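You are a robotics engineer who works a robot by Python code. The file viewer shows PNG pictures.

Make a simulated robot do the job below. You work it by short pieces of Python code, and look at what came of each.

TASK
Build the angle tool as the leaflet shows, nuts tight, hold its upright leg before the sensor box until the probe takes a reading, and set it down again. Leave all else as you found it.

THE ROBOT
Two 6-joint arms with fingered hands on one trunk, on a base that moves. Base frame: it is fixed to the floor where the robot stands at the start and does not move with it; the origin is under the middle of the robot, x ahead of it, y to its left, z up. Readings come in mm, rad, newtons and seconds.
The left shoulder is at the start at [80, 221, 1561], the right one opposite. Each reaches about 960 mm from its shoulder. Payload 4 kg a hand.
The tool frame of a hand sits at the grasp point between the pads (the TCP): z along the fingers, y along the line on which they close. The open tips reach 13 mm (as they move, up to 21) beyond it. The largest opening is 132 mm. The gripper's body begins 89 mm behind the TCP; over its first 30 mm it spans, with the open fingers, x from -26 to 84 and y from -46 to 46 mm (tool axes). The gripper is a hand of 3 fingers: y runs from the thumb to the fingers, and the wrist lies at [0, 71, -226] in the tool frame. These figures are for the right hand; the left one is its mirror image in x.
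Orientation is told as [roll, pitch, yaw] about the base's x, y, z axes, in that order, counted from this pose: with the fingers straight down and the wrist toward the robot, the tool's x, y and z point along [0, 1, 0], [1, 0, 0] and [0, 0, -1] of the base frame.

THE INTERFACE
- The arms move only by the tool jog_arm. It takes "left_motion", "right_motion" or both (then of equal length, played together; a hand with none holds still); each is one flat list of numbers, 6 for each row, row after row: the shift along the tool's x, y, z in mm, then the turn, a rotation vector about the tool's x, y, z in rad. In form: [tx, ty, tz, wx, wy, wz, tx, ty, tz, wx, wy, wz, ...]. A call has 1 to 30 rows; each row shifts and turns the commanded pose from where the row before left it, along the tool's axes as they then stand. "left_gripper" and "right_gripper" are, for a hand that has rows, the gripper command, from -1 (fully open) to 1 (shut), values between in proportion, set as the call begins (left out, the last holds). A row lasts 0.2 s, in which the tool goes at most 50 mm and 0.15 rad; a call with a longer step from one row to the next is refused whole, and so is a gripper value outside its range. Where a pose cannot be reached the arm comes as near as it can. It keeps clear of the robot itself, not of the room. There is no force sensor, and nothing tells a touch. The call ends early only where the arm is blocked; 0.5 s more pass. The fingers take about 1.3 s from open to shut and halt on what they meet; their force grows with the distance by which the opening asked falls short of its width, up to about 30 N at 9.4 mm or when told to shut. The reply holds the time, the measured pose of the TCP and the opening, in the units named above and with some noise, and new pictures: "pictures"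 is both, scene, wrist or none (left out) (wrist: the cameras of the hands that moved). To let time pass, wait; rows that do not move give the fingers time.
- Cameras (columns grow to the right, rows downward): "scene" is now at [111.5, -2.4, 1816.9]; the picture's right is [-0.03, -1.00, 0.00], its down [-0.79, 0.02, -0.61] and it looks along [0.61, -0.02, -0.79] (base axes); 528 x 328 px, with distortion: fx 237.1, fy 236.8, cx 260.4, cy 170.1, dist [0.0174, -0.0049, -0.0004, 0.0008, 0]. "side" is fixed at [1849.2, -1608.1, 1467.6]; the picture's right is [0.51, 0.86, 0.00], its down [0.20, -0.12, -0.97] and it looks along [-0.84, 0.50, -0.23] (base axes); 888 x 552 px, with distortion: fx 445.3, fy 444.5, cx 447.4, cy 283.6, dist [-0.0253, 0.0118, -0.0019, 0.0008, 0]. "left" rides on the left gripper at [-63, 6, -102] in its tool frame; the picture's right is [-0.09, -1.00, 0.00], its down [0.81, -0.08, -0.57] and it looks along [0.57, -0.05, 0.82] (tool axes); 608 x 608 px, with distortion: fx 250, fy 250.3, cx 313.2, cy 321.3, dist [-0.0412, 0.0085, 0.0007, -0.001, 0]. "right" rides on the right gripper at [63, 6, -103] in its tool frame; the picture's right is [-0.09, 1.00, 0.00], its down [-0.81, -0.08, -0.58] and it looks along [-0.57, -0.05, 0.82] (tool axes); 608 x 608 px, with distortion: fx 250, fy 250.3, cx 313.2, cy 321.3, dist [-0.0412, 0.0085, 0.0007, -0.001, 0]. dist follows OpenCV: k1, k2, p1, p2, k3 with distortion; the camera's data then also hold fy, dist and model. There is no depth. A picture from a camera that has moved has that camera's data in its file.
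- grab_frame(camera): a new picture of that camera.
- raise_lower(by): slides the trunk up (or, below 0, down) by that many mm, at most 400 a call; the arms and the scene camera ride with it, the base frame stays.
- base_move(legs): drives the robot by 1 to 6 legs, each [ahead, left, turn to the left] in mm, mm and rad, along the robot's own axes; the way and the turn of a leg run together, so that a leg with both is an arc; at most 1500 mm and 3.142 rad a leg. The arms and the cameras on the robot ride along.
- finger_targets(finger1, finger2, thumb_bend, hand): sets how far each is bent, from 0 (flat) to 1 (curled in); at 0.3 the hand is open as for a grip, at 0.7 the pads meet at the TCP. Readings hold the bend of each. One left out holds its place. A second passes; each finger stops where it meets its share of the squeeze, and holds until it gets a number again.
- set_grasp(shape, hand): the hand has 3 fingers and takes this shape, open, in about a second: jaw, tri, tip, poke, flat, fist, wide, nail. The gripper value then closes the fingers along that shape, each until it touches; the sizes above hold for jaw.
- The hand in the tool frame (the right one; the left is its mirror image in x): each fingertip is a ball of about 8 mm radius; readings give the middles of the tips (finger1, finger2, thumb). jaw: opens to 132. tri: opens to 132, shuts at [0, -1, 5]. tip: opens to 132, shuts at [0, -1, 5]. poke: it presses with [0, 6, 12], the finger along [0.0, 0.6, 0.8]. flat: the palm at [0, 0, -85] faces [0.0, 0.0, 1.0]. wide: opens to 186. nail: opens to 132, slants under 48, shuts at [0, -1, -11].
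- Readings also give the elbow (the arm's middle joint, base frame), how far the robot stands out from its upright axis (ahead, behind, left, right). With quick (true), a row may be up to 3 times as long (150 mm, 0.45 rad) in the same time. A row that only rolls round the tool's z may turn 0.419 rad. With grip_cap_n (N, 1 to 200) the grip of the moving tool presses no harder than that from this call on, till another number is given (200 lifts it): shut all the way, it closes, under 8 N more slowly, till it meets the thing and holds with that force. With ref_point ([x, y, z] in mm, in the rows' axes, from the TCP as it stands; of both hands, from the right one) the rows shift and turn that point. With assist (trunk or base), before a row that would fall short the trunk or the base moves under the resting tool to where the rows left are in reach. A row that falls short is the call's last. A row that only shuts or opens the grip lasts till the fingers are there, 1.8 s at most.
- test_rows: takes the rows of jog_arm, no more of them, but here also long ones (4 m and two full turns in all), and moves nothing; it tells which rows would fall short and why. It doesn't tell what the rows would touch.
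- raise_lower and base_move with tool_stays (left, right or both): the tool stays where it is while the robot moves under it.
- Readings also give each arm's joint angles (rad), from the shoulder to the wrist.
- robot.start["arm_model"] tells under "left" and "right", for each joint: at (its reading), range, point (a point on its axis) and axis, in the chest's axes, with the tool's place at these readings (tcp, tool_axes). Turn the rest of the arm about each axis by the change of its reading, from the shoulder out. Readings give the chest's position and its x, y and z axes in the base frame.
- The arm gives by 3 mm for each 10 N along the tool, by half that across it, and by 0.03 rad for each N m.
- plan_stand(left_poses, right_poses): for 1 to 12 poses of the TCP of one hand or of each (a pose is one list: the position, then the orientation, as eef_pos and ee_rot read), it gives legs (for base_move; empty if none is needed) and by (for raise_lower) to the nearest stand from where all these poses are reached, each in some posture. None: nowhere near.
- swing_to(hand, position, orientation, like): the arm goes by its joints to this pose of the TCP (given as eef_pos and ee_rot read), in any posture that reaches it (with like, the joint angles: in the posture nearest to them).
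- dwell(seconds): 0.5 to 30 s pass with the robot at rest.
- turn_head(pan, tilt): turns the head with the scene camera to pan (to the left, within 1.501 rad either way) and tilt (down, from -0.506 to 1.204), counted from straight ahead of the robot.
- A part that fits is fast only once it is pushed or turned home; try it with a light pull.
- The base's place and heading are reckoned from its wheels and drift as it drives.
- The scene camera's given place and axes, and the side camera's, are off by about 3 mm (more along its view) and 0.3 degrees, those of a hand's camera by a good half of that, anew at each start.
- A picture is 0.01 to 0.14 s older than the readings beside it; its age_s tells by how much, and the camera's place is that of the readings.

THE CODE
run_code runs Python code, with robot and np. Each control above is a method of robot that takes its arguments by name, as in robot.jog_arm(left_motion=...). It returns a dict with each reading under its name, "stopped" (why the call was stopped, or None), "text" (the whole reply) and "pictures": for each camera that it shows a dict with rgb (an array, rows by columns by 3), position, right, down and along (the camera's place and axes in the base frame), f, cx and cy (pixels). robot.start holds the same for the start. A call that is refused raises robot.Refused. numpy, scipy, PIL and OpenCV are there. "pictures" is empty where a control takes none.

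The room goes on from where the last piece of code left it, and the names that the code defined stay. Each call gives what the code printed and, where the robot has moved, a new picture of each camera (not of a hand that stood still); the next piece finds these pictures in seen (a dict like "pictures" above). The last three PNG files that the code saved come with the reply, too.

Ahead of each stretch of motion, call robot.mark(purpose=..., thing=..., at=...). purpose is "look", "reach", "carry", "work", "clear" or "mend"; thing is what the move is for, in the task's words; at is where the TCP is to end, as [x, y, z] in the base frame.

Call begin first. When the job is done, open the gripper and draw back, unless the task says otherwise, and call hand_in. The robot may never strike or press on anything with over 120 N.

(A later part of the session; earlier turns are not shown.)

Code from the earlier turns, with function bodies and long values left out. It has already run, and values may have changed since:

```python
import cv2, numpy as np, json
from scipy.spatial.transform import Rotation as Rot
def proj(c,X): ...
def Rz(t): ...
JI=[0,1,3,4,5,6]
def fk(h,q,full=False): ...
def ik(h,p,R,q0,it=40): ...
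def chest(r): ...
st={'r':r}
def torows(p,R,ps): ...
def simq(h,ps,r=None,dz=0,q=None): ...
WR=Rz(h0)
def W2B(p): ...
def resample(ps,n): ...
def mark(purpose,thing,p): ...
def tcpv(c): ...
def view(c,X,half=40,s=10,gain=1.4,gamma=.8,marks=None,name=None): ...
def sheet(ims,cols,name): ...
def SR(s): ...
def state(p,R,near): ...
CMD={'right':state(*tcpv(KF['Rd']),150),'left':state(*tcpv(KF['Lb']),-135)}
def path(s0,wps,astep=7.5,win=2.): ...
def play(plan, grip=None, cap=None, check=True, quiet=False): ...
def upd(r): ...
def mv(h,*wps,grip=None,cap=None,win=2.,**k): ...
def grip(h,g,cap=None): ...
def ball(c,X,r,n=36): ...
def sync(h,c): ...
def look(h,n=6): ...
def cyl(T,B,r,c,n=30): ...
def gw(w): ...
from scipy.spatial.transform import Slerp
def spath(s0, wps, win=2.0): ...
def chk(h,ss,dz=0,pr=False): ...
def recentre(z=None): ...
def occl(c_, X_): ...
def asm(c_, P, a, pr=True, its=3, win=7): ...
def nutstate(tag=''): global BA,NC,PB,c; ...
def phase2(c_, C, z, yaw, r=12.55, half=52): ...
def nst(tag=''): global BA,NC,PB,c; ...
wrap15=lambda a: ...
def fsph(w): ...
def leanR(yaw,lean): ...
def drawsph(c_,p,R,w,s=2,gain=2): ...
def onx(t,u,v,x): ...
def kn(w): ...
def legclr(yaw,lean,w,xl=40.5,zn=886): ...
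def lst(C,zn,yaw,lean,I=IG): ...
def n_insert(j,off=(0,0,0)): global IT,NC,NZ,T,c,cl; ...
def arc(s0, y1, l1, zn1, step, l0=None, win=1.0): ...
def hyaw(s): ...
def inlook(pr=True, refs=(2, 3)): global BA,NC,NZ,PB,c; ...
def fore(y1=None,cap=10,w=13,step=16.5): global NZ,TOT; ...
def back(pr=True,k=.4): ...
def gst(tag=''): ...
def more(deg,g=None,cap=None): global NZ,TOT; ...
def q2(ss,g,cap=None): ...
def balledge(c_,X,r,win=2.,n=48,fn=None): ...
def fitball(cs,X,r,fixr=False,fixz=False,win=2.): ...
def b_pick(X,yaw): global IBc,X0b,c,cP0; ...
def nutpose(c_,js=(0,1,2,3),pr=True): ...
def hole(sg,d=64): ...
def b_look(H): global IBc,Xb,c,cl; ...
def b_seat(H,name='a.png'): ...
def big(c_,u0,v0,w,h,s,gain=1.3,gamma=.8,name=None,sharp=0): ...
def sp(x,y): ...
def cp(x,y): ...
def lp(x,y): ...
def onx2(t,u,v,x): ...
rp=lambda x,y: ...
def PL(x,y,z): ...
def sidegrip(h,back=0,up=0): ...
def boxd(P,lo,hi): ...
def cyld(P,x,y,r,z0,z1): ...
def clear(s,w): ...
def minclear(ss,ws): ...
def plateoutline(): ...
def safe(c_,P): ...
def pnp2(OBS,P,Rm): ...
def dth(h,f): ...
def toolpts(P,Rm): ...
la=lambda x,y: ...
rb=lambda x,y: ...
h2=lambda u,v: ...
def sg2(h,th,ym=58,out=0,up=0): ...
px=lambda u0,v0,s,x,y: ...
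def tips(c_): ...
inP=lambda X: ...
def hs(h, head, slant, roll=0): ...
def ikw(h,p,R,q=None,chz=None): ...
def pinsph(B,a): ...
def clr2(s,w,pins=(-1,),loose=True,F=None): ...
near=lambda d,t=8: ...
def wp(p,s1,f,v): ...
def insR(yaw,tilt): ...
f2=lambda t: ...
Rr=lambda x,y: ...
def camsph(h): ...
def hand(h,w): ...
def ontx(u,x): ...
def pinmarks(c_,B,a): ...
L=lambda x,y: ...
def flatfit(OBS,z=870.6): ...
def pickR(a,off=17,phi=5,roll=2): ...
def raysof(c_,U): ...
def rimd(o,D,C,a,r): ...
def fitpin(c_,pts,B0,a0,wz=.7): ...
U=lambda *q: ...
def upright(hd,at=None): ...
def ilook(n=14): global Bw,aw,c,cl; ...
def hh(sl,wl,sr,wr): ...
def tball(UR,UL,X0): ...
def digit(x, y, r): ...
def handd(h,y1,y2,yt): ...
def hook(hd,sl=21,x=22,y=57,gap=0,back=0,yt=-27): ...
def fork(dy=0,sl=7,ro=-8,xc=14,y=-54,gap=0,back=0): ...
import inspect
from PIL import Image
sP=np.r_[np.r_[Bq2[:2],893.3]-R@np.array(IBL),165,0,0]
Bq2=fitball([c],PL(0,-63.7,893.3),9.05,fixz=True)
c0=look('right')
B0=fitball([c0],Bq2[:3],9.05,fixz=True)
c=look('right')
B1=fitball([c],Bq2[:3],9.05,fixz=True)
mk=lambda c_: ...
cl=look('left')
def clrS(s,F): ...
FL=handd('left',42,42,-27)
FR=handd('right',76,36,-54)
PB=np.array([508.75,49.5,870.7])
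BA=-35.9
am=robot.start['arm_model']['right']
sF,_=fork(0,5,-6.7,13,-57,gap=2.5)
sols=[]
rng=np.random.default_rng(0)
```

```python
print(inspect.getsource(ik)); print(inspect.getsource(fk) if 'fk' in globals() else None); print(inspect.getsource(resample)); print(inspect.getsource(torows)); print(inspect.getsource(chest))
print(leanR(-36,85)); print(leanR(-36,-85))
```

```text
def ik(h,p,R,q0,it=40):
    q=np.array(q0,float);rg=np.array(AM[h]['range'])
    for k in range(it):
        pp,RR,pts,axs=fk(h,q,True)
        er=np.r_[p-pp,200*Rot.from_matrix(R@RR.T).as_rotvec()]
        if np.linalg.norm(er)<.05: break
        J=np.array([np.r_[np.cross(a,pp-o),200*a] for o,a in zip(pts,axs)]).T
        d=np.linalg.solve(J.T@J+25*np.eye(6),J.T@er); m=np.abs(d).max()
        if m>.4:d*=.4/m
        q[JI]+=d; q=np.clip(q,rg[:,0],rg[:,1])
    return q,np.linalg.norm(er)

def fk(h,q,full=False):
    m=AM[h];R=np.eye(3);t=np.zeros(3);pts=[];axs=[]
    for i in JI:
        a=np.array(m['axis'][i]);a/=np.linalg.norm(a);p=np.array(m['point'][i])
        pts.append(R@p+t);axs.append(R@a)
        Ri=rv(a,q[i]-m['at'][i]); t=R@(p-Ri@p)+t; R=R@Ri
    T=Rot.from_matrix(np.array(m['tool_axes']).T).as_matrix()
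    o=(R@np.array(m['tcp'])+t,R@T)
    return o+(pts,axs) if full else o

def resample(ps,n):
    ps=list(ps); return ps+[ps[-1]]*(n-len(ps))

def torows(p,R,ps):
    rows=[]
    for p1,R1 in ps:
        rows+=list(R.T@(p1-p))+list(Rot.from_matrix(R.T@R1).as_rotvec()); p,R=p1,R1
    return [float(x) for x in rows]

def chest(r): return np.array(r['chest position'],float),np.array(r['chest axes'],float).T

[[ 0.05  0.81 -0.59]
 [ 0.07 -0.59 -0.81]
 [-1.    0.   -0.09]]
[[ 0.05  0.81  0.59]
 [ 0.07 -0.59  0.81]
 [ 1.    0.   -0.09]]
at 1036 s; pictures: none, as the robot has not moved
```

```python
def jpath(h,s0,s1,q1,via,n=None):
    # orientation follows the joint-space turn; position follows via=[(t,xyz)...]
    q0=np.array(st['r'][h+'_joint angles']);_,cR=chest(st['r']);Rq=lambda t:WR.T@cR@fk(h,q0+t*(np.array(q1)-q0))[1]
    E0=Rot.from_matrix(SR(s0)@Rq(0).T).as_rotvec();E1=Rot.from_matrix(SR(s1)@Rq(1).T).as_rotvec()
    tt=np.linspace(0,1,200);Rs=Rot.from_matrix([Rot.from_rotvec(E0*(1-t)+E1*t).as_matrix()@Rq(t) for t in tt]);L=np.r_[0,np.cumsum((Rs[1:]*Rs[:-1].inv()).magnitude())];sl=Slerp(L/L[-1],Rs)
    pts=path(np.r_[s0[:3],0,0,0],[dict(p=[*p,f*np.degrees(L[-1])],v=v) for p,f,v in via],astep=8.2);out=[];nr=s0[3]
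    for q in pts:
        s=state(q[:3],sl(np.clip(q[3]/np.degrees(L[-1]),0,1)).as_matrix(),nr);nr=s[3];out.append(s)
    return out
sync('left',cl)
sF,_=fork(0,5,-6.7,13,-57,gap=2.5);sF0,_=fork(0,5,-6.7,13,-57,gap=2.5,back=48)
qF=ikw('right',sF0[:3],SR(sF0),q=sols[1])[0];print(qF,sF0)
s0=CMD['right'].copy()
pR=jpath('right',s0,sF0,qF,[(s0[:3]+[0,0,24],0,14),([455,-45,955],.15,30),([440,-65,945],.6,30),([440,-62,900],.92,25),(sF0[:3]+[-3,-4,6],1,20),(sF0[:3],1,8)])
res=simq('right',[(W2B(s[:3]),WR@SR(s)) for s in pR])
for i,(s,(q,e_)) in enumerate(zip(pR,res)): print(i,s[:3].round(0),q[JI],round(e_,1),near(clrS(s,hand('right',26 if i<4 else 92)),15))
```

```text
[ 0.21 -0.1   0.    0.93  1.28 -1.68 -0.8 ] [452.44 -47.75 858.68   3.09  83.84 -35.74]
0 [474.  -3. 906.] [-0.75 -0.09  1.74 -0.6  -1.29 -2.06] 0.0 {'leg': 7.5, 'pin': 6.2, 'nut': 8.5}
1 [474.  -3. 916.] [-0.75 -0.09  1.77 -0.6  -1.31 -2.08] 0.0 {'leg': 11.8, 'pin': 10.0}
2 [472.  -8. 927.] [-0.73 -0.09  1.81 -0.56 -1.36 -2.1 ] 0.0 {}
3 [468. -17. 936.] [-0.67 -0.09  1.85 -0.48 -1.43 -2.1 ] 0.0 {'leg': 14.2}
4 [462. -29. 944.] [-0.59 -0.09  1.88 -0.39 -1.5  -2.09] 0.0 {'leg': -6.6}
5 [458. -39. 951.] [-0.52 -0.09  1.9  -0.31 -1.57 -2.07] 0.0 {'leg': 9.2}
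6 [454. -46. 954.] [-0.45 -0.08  1.9  -0.24 -1.64 -2.03] 0.0 {}
7 [453. -48. 954.] [-0.39 -0.07  1.87 -0.17 -1.69 -1.98] 0.0 {}
8 [451. -50. 953.] [-0.34 -0.06  1.85 -0.1  -1.73 -1.92] 0.0 {}
9 [450. -52. 952.] [-0.29 -0.05  1.82 -0.04 -1.77 -1.85] 0.0 {}
10 [449. -53. 951.] [-0.24 -0.05  1.79  0.03 -1.81 -1.78] 0.0 {}
11 [447. -55. 950.] [-0.19 -0.05  1.76  0.1  -1.84 -1.71] 0.0 {}
12 [446. -57. 949.] [-0.14 -0.05  1.73  0.17 -1.87 -1.64] 0.0 {}
13 [445. -59. 948.] [-0.09 -0.05  1.7   0.24 -1.9  -1.57] 0.0 {}
14 [443. -61. 947.] [-0.05 -0.06  1.67  0.3  -1.92 -1.49] 0.0 {}
15 [442. -63. 946.] [-0.   -0.07  1.64  0.37 -1.94 -1.42] 0.0 {}
16 [441. -64. 945.] [ 0.04 -0.08  1.62  0.45 -1.95 -1.34] 0.0 {}
17 [440. -65. 941.] [ 0.08 -0.09  1.58  0.52 -1.95 -1.26] 0.0 {}
18 [440. -64. 935.] [ 0.11 -0.1   1.53  0.59 -1.95 -1.19] 0.0 {}
19 [440. -64. 929.] [ 0.14 -0.11  1.49  0.66 -1.93 -1.11] 0.0 {}
20 [440. -64. 923.] [ 0.17 -0.12  1.44  0.74 -1.92 -1.04] 0.0 {}
21 [440. -63. 918.] [ 0.2  -0.14  1.4   0.82 -1.9  -0.98] 0.0 {}
22 [440. -63. 912.] [ 0.22 -0.15  1.35  0.9  -1.88 -0.91] 0.0 {}
23 [440. -62. 906.] [ 0.25 -0.16  1.3   0.98 -1.86 -0.85] 0.0 {}
24 [441. -61. 897.] [ 0.26 -0.17  1.23  1.06 -1.82 -0.8 ] 0.0 {}
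25 [445. -57. 882.] [ 0.25 -0.15  1.13  1.16 -1.77 -0.78] 0.0 {}
26 [449. -52. 868.] [ 0.23 -0.12  1.01  1.24 -1.71 -0.78] 0.0 {}
27 [452. -49. 860.] [ 0.21 -0.1   0.94  1.27 -1.69 -0.8 ] 0.0 {'board': 9.9}
28 [452. -48. 859.] [ 0.21 -0.1   0.93  1.28 -1.68 -0.8 ] 0.0 {'bench': 14.3, 'board': 8.4}
at 1036 s; pictures: none, as the robot has not moved
```

```python
sH=hook(-110,21,20,63,gap=2.5);sH0=hook(-110,21,20,63,gap=2.5,back=42);print(sH,sH0,SR(sH0))
qH=ikw('left',sH0[:3],SR(sH0))[0]
s0=CMD['left'].copy()
pLh=jpath('left',s0,sH0,qH,[([560,160,905],.5,20),(sH0[:3]+[2,6,5],.95,15),(sH0[:3],1,8)])
res=simq('left',[(W2B(s[:3]),WR@SR(s)) for s in pLh])
for i,(s,(q,e_)) in enumerate(zip(pLh,res)): print(i,s[:3].round(0),q[JI],round(e_,1),near(clrS(s,hand('left',40)),18))
print(near(clrS(sH0,FL),20))
```

```text
[560.69  85.52 880.56 -97.43 -67.78  18.62] [575.06 124.98 880.56 -97.43 -67.78  18.62] [[ 0.94 -0.12 -0.32]
 [-0.34 -0.34 -0.88]
 [-0.    0.93 -0.36]]
0 [532. 153. 904.] [ 0.43  0.17  0.91  0.89 -1.97 -0.91] 0.0 {'plate': 14.2}
1 [536. 154. 904.] [ 0.43  0.19  0.9   0.85 -1.94 -1.01] 0.0 {'plate': 11.8}
2 [540. 155. 904.] [ 0.42  0.21  0.88  0.8  -1.9  -1.13] 0.0 {'plate': 8.5}
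3 [545. 156. 905.] [ 0.41  0.23  0.87  0.76 -1.86 -1.25] 0.0 {'plate': 8.3}
4 [550. 157. 905.] [ 0.39  0.26  0.85  0.71 -1.83 -1.37] 0.0 {'plate': 10.5}
5 [554. 158. 905.] [ 0.38  0.29  0.83  0.67 -1.79 -1.48] 0.0 {'plate': 14.1}
6 [559. 159. 904.] [ 0.36  0.32  0.81  0.63 -1.75 -1.59] 0.0 {}
7 [562. 156. 902.] [ 0.34  0.34  0.79  0.6  -1.7  -1.7 ] 0.0 {}
8 [565. 151. 899.] [ 0.31  0.37  0.77  0.57 -1.65 -1.8 ] 0.0 {}
9 [568. 146. 896.] [ 0.28  0.39  0.75  0.54 -1.6  -1.89] 0.0 {}
10 [571. 141. 892.] [ 0.25  0.41  0.73  0.51 -1.56 -1.99] 0.0 {}
11 [574. 136. 889.] [ 0.22  0.43  0.72  0.48 -1.51 -2.07] 0.0 {'pin': 17.7}
12 [576. 130. 885.] [ 0.19  0.44  0.72  0.46 -1.47 -2.15] 0.0 {'pin': 11.0}
13 [576. 126. 882.] [ 0.17  0.44  0.73  0.44 -1.45 -2.19] 0.0 {'pin': 5.4, 'bench': 16.6}
14 [575. 125. 881.] [ 0.17  0.44  0.73  0.44 -1.45 -2.2 ] 0.0 {'pin': 3.3, 'bench': 15.8}
{'plate': 17.0, 'pin': 10.6, 'bench': 16.0}
at 1036 s; pictures: none, as the robot has not moved
```

```python
sH0=hook(-110,21,20,63,gap=2.5,back=50)
pLh=jpath('left',CMD['left'],sH0,qH,[([560,166,905],.5,20),(sH0[:3]+[2,6,5],.95,15),(sH0[:3],1,8)])
print([near(clrS(s,hand('left',44)),10) for s in pLh])
mark('clear','ball pin',pR[6][:3])
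s0=CMD['right'].copy()
play({'right':[s0-[0,0,1,0,0,0],s0-[0,0,1.5,0,0,0],s0]+pR[:7]},{'right':gw(26)},200)
mark('reach','angle tool',sF0[:3])
sF0h=[s+[0,0,2.5,0,0,0] for s in pR[7:]]
play({'right':sF0h,'left':pLh},{'right':gw(92),'left':gw(44)},200)
```

```text
[{}, {}, {'plate': 8.1}, {'plate': 8.3}, {}, {}, {}, {}, {}, {}, {}, {}, {}, {}, {}]
right t 1038.9 cmd [454.37 -45.62 954.03 138.65  17.71  15.74] read-cmd [-1.13  1.11  0.67 -0.45  0.12 -0.07] w 25.1 tips [[12.0, 20.8, 4.6], [-11.9, 20.3, 5.0], [-0.3, -21.3, 4.0]]
right t 1043.7 cmd [452.44 -47.75 861.18   3.09  83.84 -35.74] read-cmd [-1.75  0.63  0.52 -0.02  0.05 -0.27] w 92.2 tips [[11.8, 54.2, 4.8], [-12.6, 53.6, 5.4], [0.2, -54.9, 3.5]]
left t 1043.7 cmd [577.8  132.5  880.56 -97.43 -67.78  18.62] read-cmd [ 4.16 -2.23  1.84  0.45 -0.34  0.06] w 43.0 tips [[-12.8, 30.3, 5.0], [12.3, 29.2, 5.8], [-0.1, -31.1, 3.8]]
at 1044 s; pictures: scene, right, left, side
```

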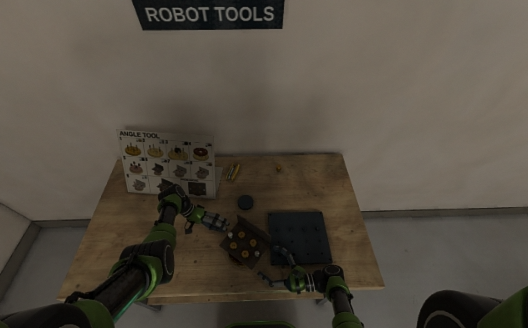

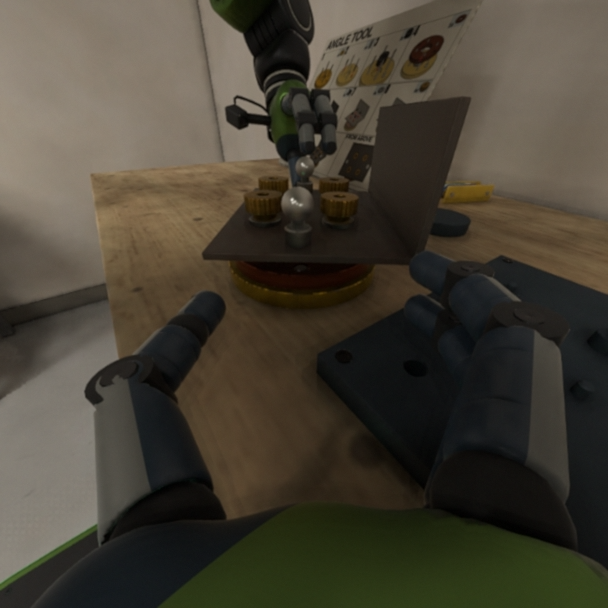

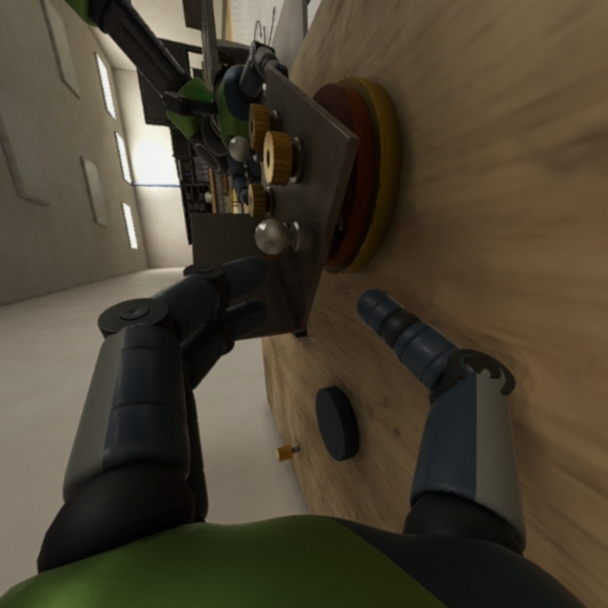

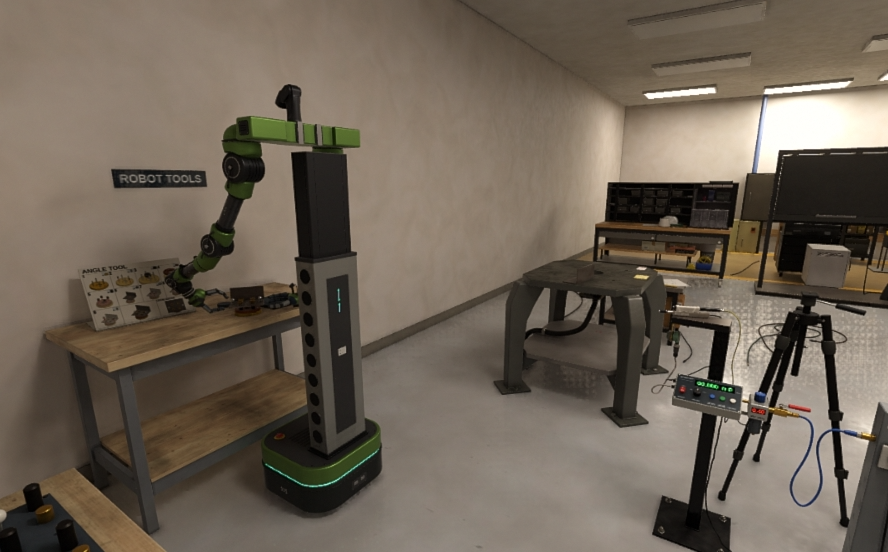

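```python
print(st['r']['right_bend'],st['r']['left_bend'])
upd(robot.finger_targets(finger1=.29,finger2=.535,thumb_bend=.43,hand='right'))
upd(robot.finger_targets(finger1=.49,finger2=.49,thumb_bend=.59,hand='left'))
print(st['r']['right_fingertips'],st['r']['left_fingertips'])
c=look('right');cl=look('left');tips(c);tips(cl)
Rm=Rz(np.radians(BA))
def over(c_,P,Rm,s=2,box=(0,0,608,608),extra=[]):
    im=big(c_,*box,s);
    for X,col in [(toolpts(P,Rm),(0,255,255))]+extra:
        for u,v in proj(c_,X): cv2.circle(im,(int(round((u-box[0])*s+(s-1)/2)),int(round((v-box[1])*s+(s-1)/2))),1,col,-1)
    return im
Image.fromarray(over(c,PB,Rm,4,(150,70,400,300))).save('a.png');Image.fromarray(over(cl,PB,Rm,4,(160,40,320,360))).save('b.png')
```

```text
[0.42, 0.42, 0.42] [0.57, 0.57, 0.57]
[[12.4, 76.0, 4.4], [-12.2, 36.5, 5.4], [0.4, -54.4, 3.5]] [[-12.5, 42.0, 4.5], [11.6, 41.9, 6.3], [-1.0, -27.2, 4.2]]
loc n 47 err [0.07 0.11] sd [0.19 0.21 0.37 1.32 1.2  0.75]
vis right [449.89 -46.59 861.39] [ 84.91  -6.76 -35.53] d [-0.37 -0.6  -0.02 -1.49 -0.54  1.07]
loc n 107 err [0.08 0.2 ] sd [0.13 0.13 0.17 1.14 0.55 0.67]
vis left [581.21 132.24 881.07] [  -1.3   -69.17 -108.87] d [-0.44 -0.82 -2.12  0.3   0.72 -0.57]
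right [-2.55  1.16  0.21  0.02 -0.09 -0.23] [0.28, 0.53, 0.43]
   [  83.99 -104.59  882.21]
   [  47.67 -106.01  853.14]
   [ -44.09 -107.38  855.07]
left [ 3.42 -0.26  0.51  0.45 -0.15  0.26] [0.49, 0.49, 0.59]
   [  4.25  85.72 919.41]
   [ 27.88  90.7  918.48]
   [  8.03 112.65 854.74]
at 1046 s; pictures: scene, right, left, side, a.png, b.png
```

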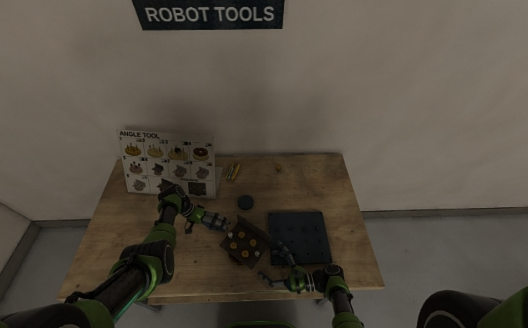

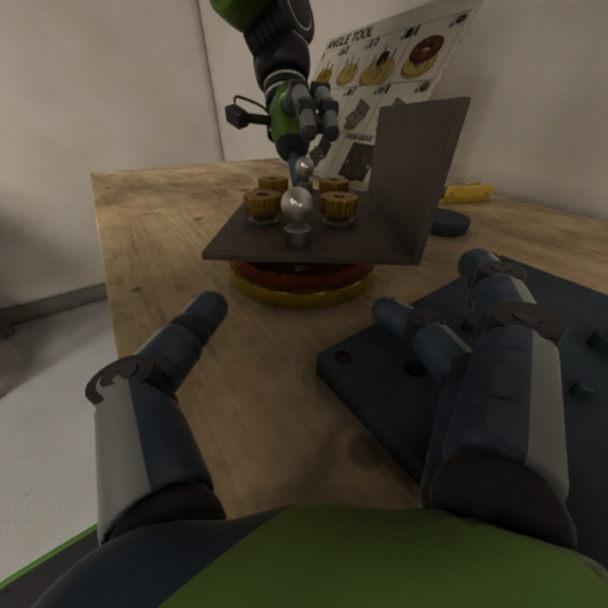

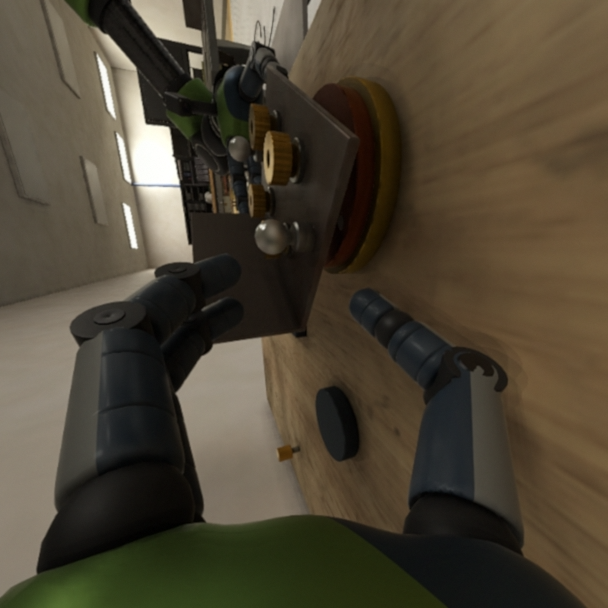

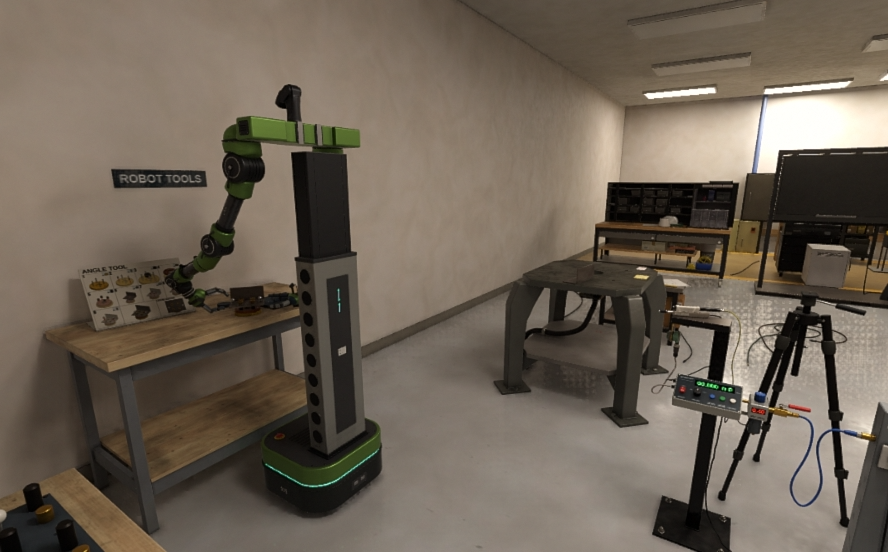

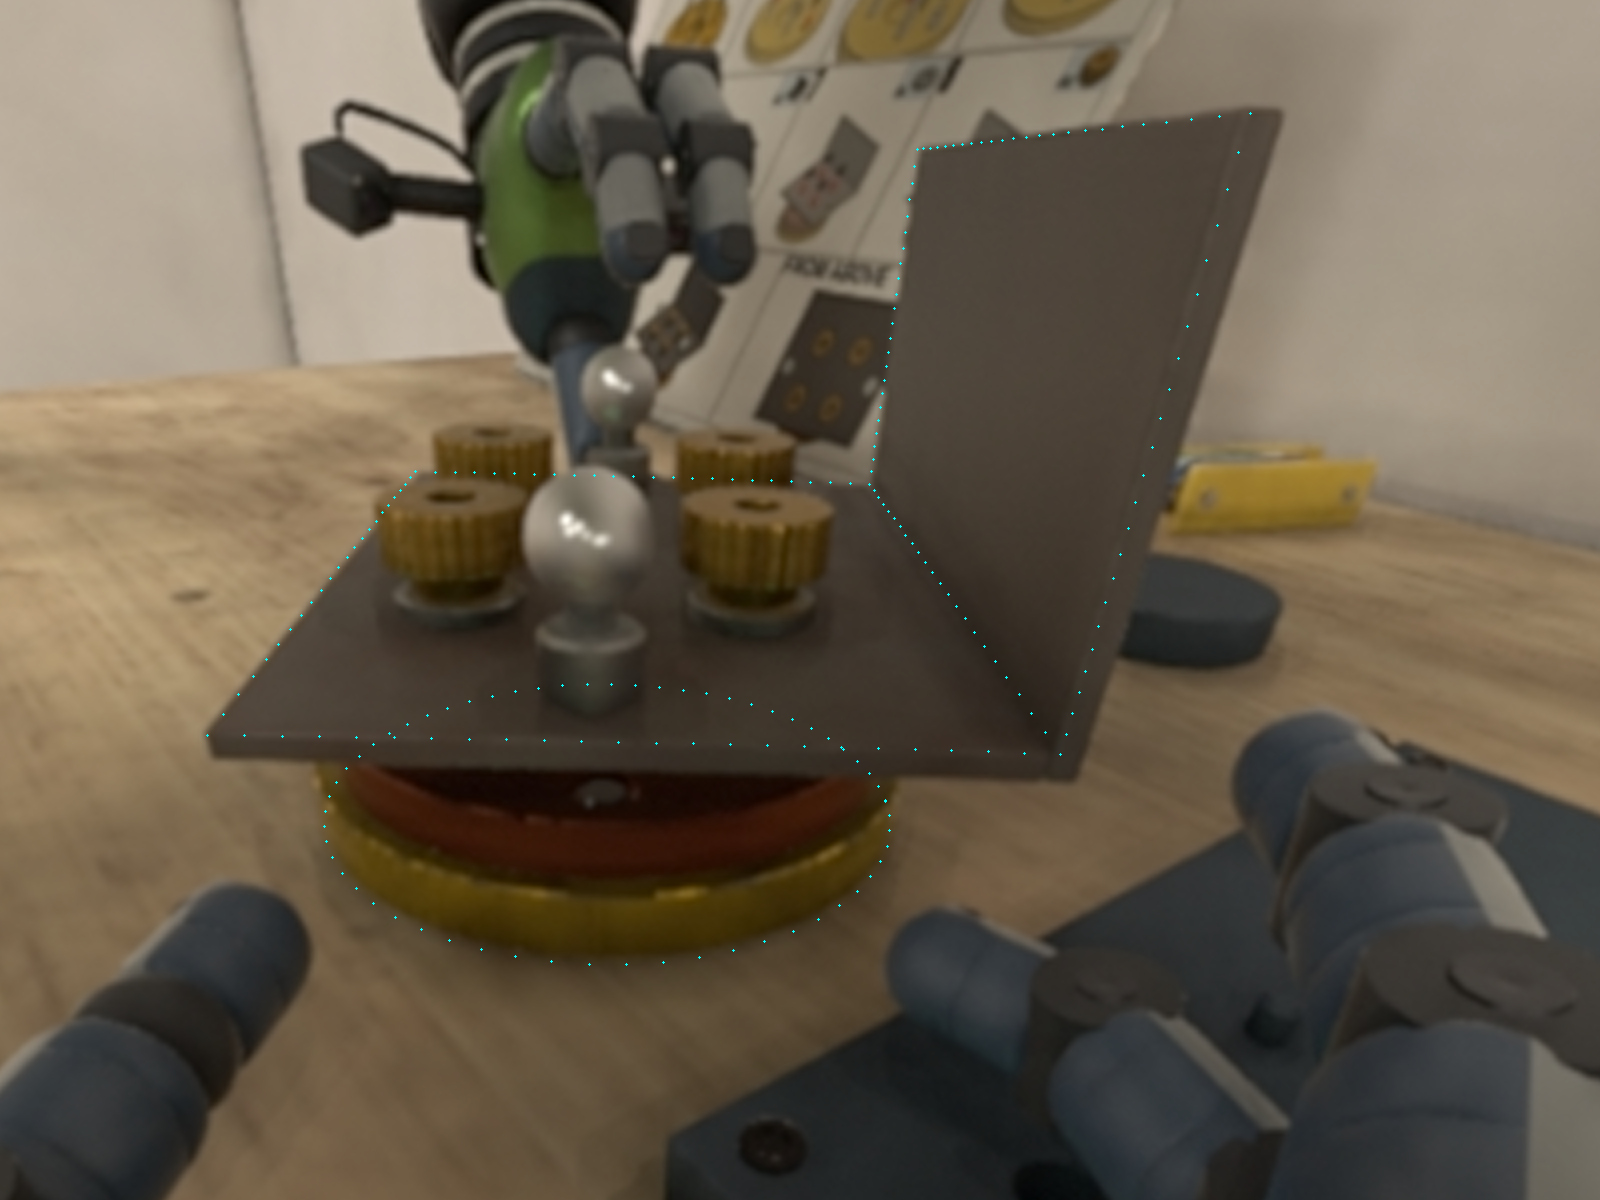

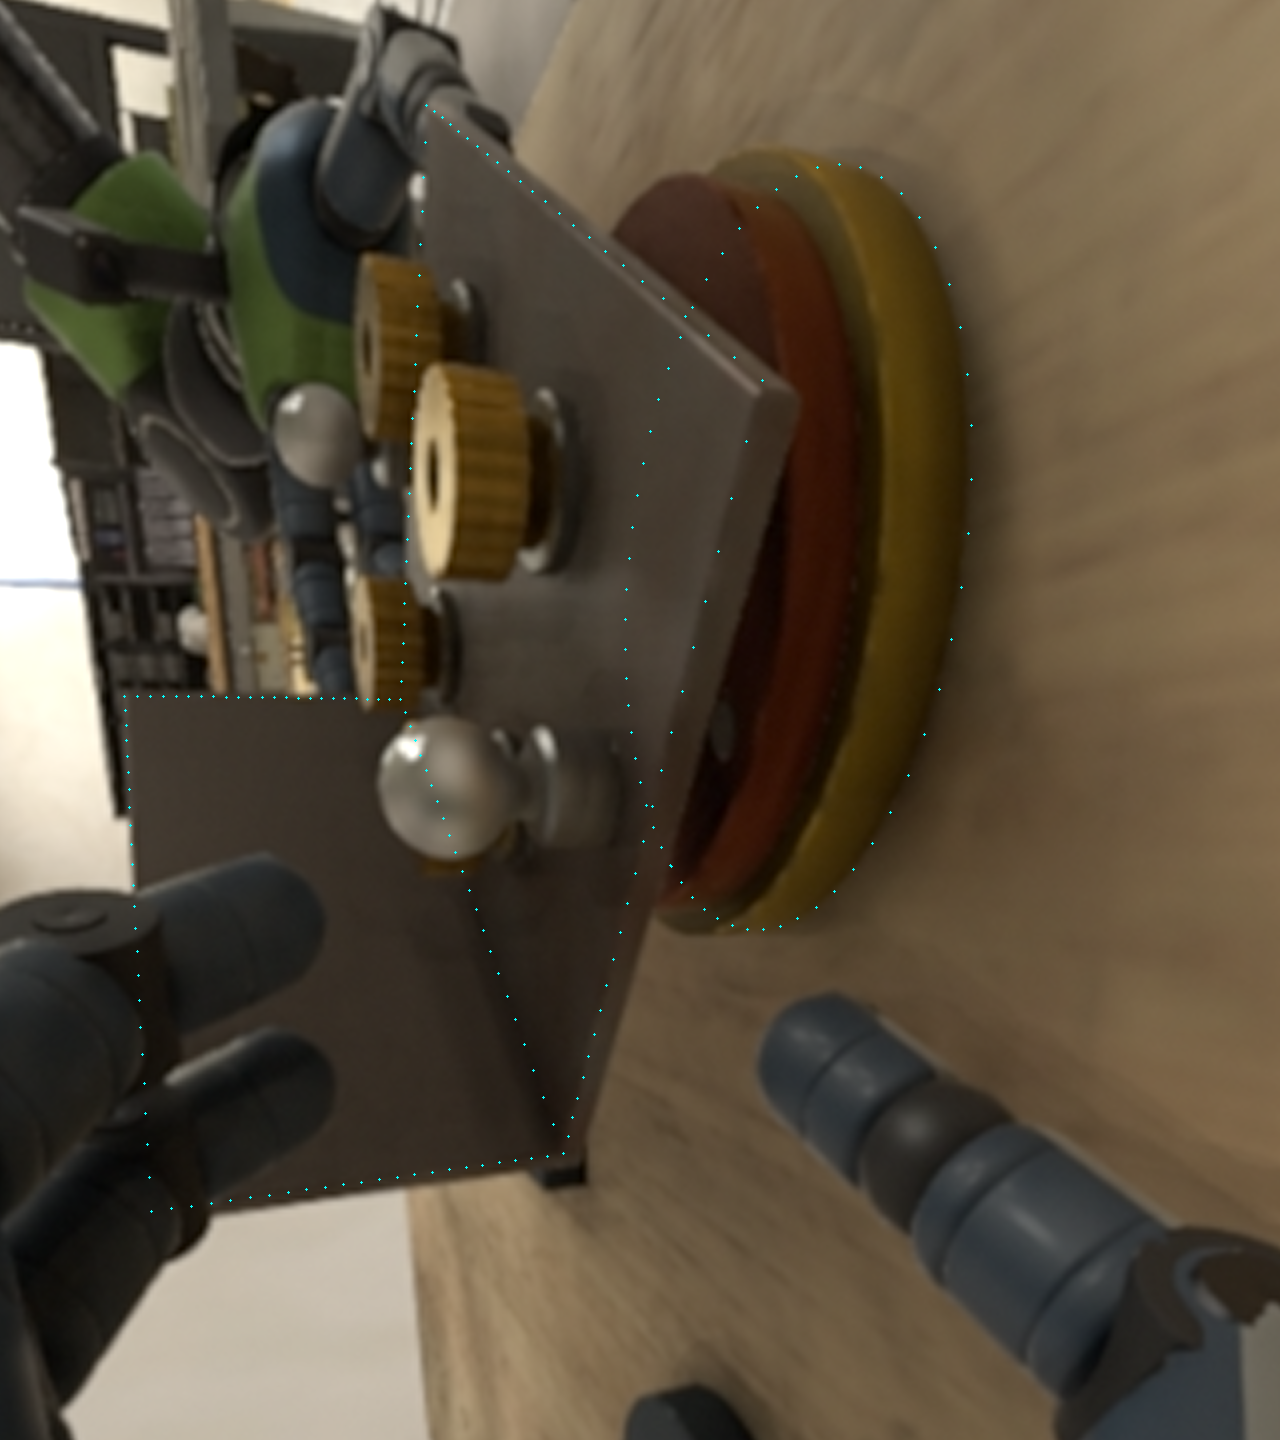

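```python
FR=handd('right',76,36.5,-54.4);FL=handd('left',42,42,-27.2)
sync('right',c);sync('left',cl)
sF,tp=fork(0,4.5,-6.7,14.5,-56,gap=2.8);print(sF,tp,near(clrS(sF,FR),12))
sH=hook(-110,21,20,62.5,gap=2.2);print(sH,near(clrS(sH,FL),12))
sF1,_=fork(0,4.5,-6.7,14.5,-56,gap=2.8,back=36);sH1=hook(-110,21,20,62.5,gap=2.6,back=36)
pR=spath(CMD['right'],[wp(sF1[:3],sF,1,7),wp(sF[:3],sF,1,9)]);pLh=spath(CMD['left'],[wp(sH1[:3],sH,1,8),wp(sH[:3],sH,1,9)])
for s in pR: print('R',s[:3],near(clrS(s,FR),7))
for s in pLh: print('L',s[:3],near(clrS(s,FL),7))
def dig(c_,F):
    p,R=tcpv(c_);return [(ball(c_,p+R@f[:3],f[3]),(255,0,0)) for f in F[:63][::3]]
Image.fromarray(over(c,PB,Rm,3,(60,180,540,320),extra=[(m[0],m[1]) for m in dig(c,FR)])).save('a.png')
Image.fromarray(over(cl,PB,Rm,3,(60,180,540,320),extra=[(m[0],m[1]) for m in dig(cl,FL)])).save('b.png')
```

```text
[482.39  -8.94 858.49   3.45  84.45 -35.77] [np.float64(870.2226583243258), np.float64(870.2848373287572)] {'plate': 3.1, 'leg': 3.1, 'base': 3.0, 'board': 8.2}
[560.4   85.11 880.86 -97.43 -67.78  18.62] {'plate': 3.0, 'pin': 9.3, 'base': 1.8}
R [451.14 -45.66 861.07] {}
R [454.66 -43.03 860.18] {}
R [459.41 -39.19 859.09] {}
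R [464.07 -34.1  858.55] {'board': 6.6}
R [468.66 -27.91 858.49] {'plate': 5.7}
R [473.23 -21.58 858.49] {'plate': 4.9}
R [477.81 -15.26 858.49] {'plate': 3.8, 'leg': 4.1}
R [481.19 -10.59 858.49] {'plate': 3.2, 'leg': 3.2, 'base': 4.5}
R [482.39  -8.94 858.49] {'plate': 3.1, 'leg': 3.1, 'base': 3.0}
L [580.09 130.49 880.99] {}
L [576.93 125.53 880.77] {}
L [572.97 118.36 880.57] {}
L [569.6  110.38 880.56] {'plate': 5.7}
L [566.53 101.95 880.66] {'plate': 3.2}
L [563.47  93.53 880.76] {'plate': 3.1}
L [561.2   87.32 880.84] {'plate': 3.0, 'base': 3.0}
L [560.4   85.11 880.86] {'plate': 3.0, 'base': 1.8}
at 1046 s; pictures: a.png, b.png
```

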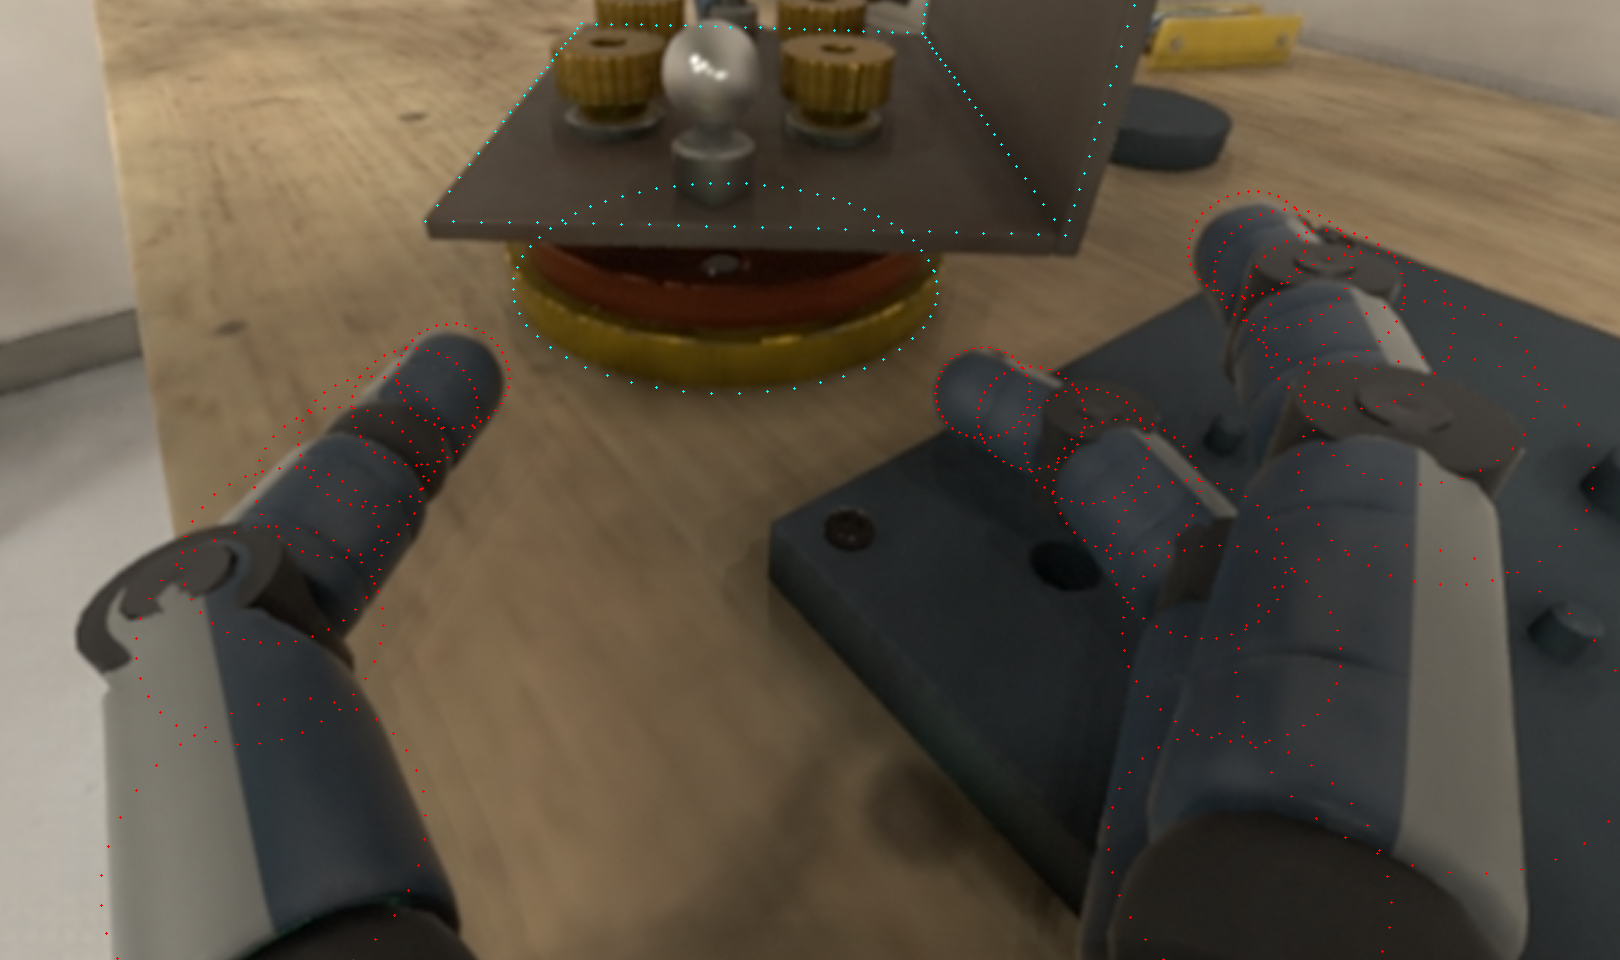

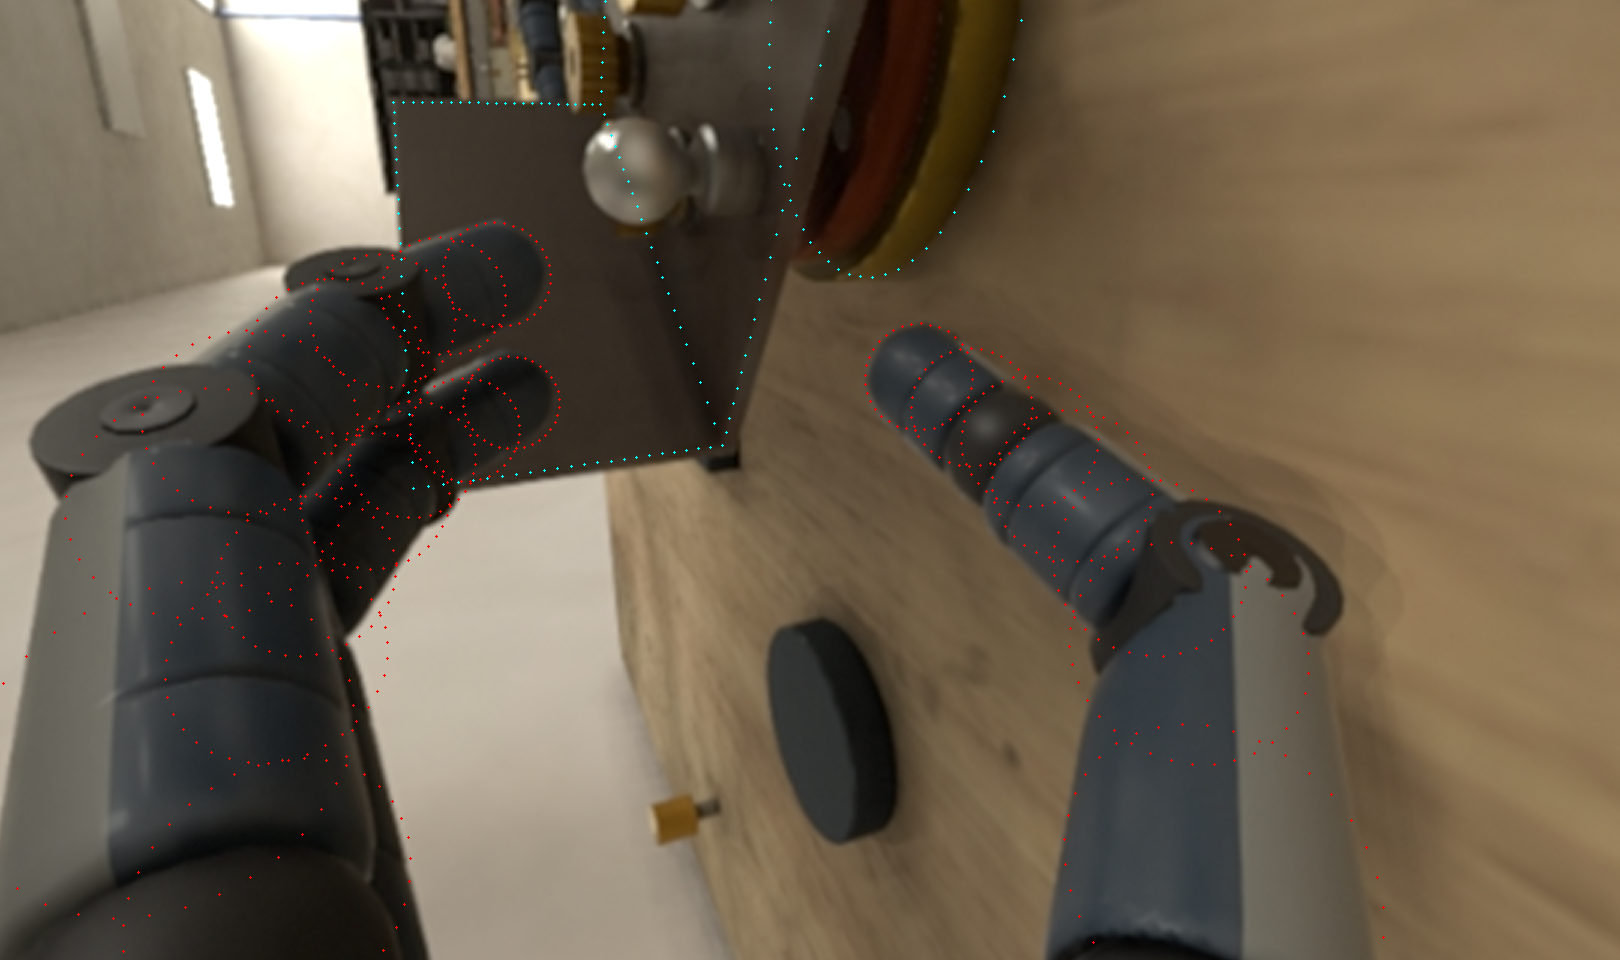

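```python
mark('reach','angle tool',sF[:3])
play({'right':pR,'left':pLh})
c=look('right');cl=look('left');tips(c);tips(cl)
for h,c_,F in (('right',c,FR),('left',cl,FL)): print(h,near(clrS(state(*tcpv(c_),CMD[h][3]),F),9))
Image.fromarray(over(c,PB,Rm,3,(60,60,540,400))).save('a.png');Image.fromarray(over(cl,PB,Rm,3,(100,20,420,460))).save('b.png')
```

```text
right t 1047.9 cmd [482.39  -8.94 858.49   3.45  84.45 -35.77] read-cmd [ 2.78 -2.27  0.21 -0.27 -0.08 -0.32] w 116.0 tips [[12.4, 76.0, 4.4], [-12.2, 36.5, 5.4], [0.4, -54.4, 3.5]]
left t 1047.9 cmd [560.4   85.11 880.86 -97.43 -67.78  18.62] read-cmd [-0.49  2.17  1.64 -0.46  0.07 -0.01] w 55.4 tips [[-12.5, 42.0, 4.5], [11.6, 41.9, 6.3], [-1.0, -27.2, 4.2]]
loc n 25 err [0.03 0.1 ] sd [0.46 0.5  0.39 1.54 1.35 1.42]
vis right [482.69 -10.28 858.24] [ 85.47  -6.39 -35.54] d [ 0.15  0.36 -0.4   0.84 -0.58  1.01]
loc n 41 err [0.08 0.4 ] sd [0.34 0.33 0.29 1.6  1.23 1.41]
vis left [559.98  86.93 881.12] [   0.91  -68.89 -110.96] d [-0.72 -0.12 -2.07 -0.15  0.46  1.21]
right [ 0.3  -1.34 -0.25 -0.31 -0.01 -0.15] [0.28, 0.53, 0.43]
   [ 89.4  -56.07 878.64]
   [ 52.89 -57.25 849.8 ]
   [-38.86 -58.72 852.31]
left [-0.42  1.81  0.26 -0.38  0.12 -0.03] [0.49, 0.49, 0.59]
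   [ 13.16  36.23 919.18]
   [ 36.8   41.21 918.57]
   [ 17.72  63.72 854.8 ]
right {'plate': 3.0, 'leg': 3.7, 'base': 3.0, 'board': 7.6}
left {'plate': 2.7, 'pin': 8.2, 'base': 2.5}
at 1048 s; pictures: scene, right, left, side, a.png, b.png
```

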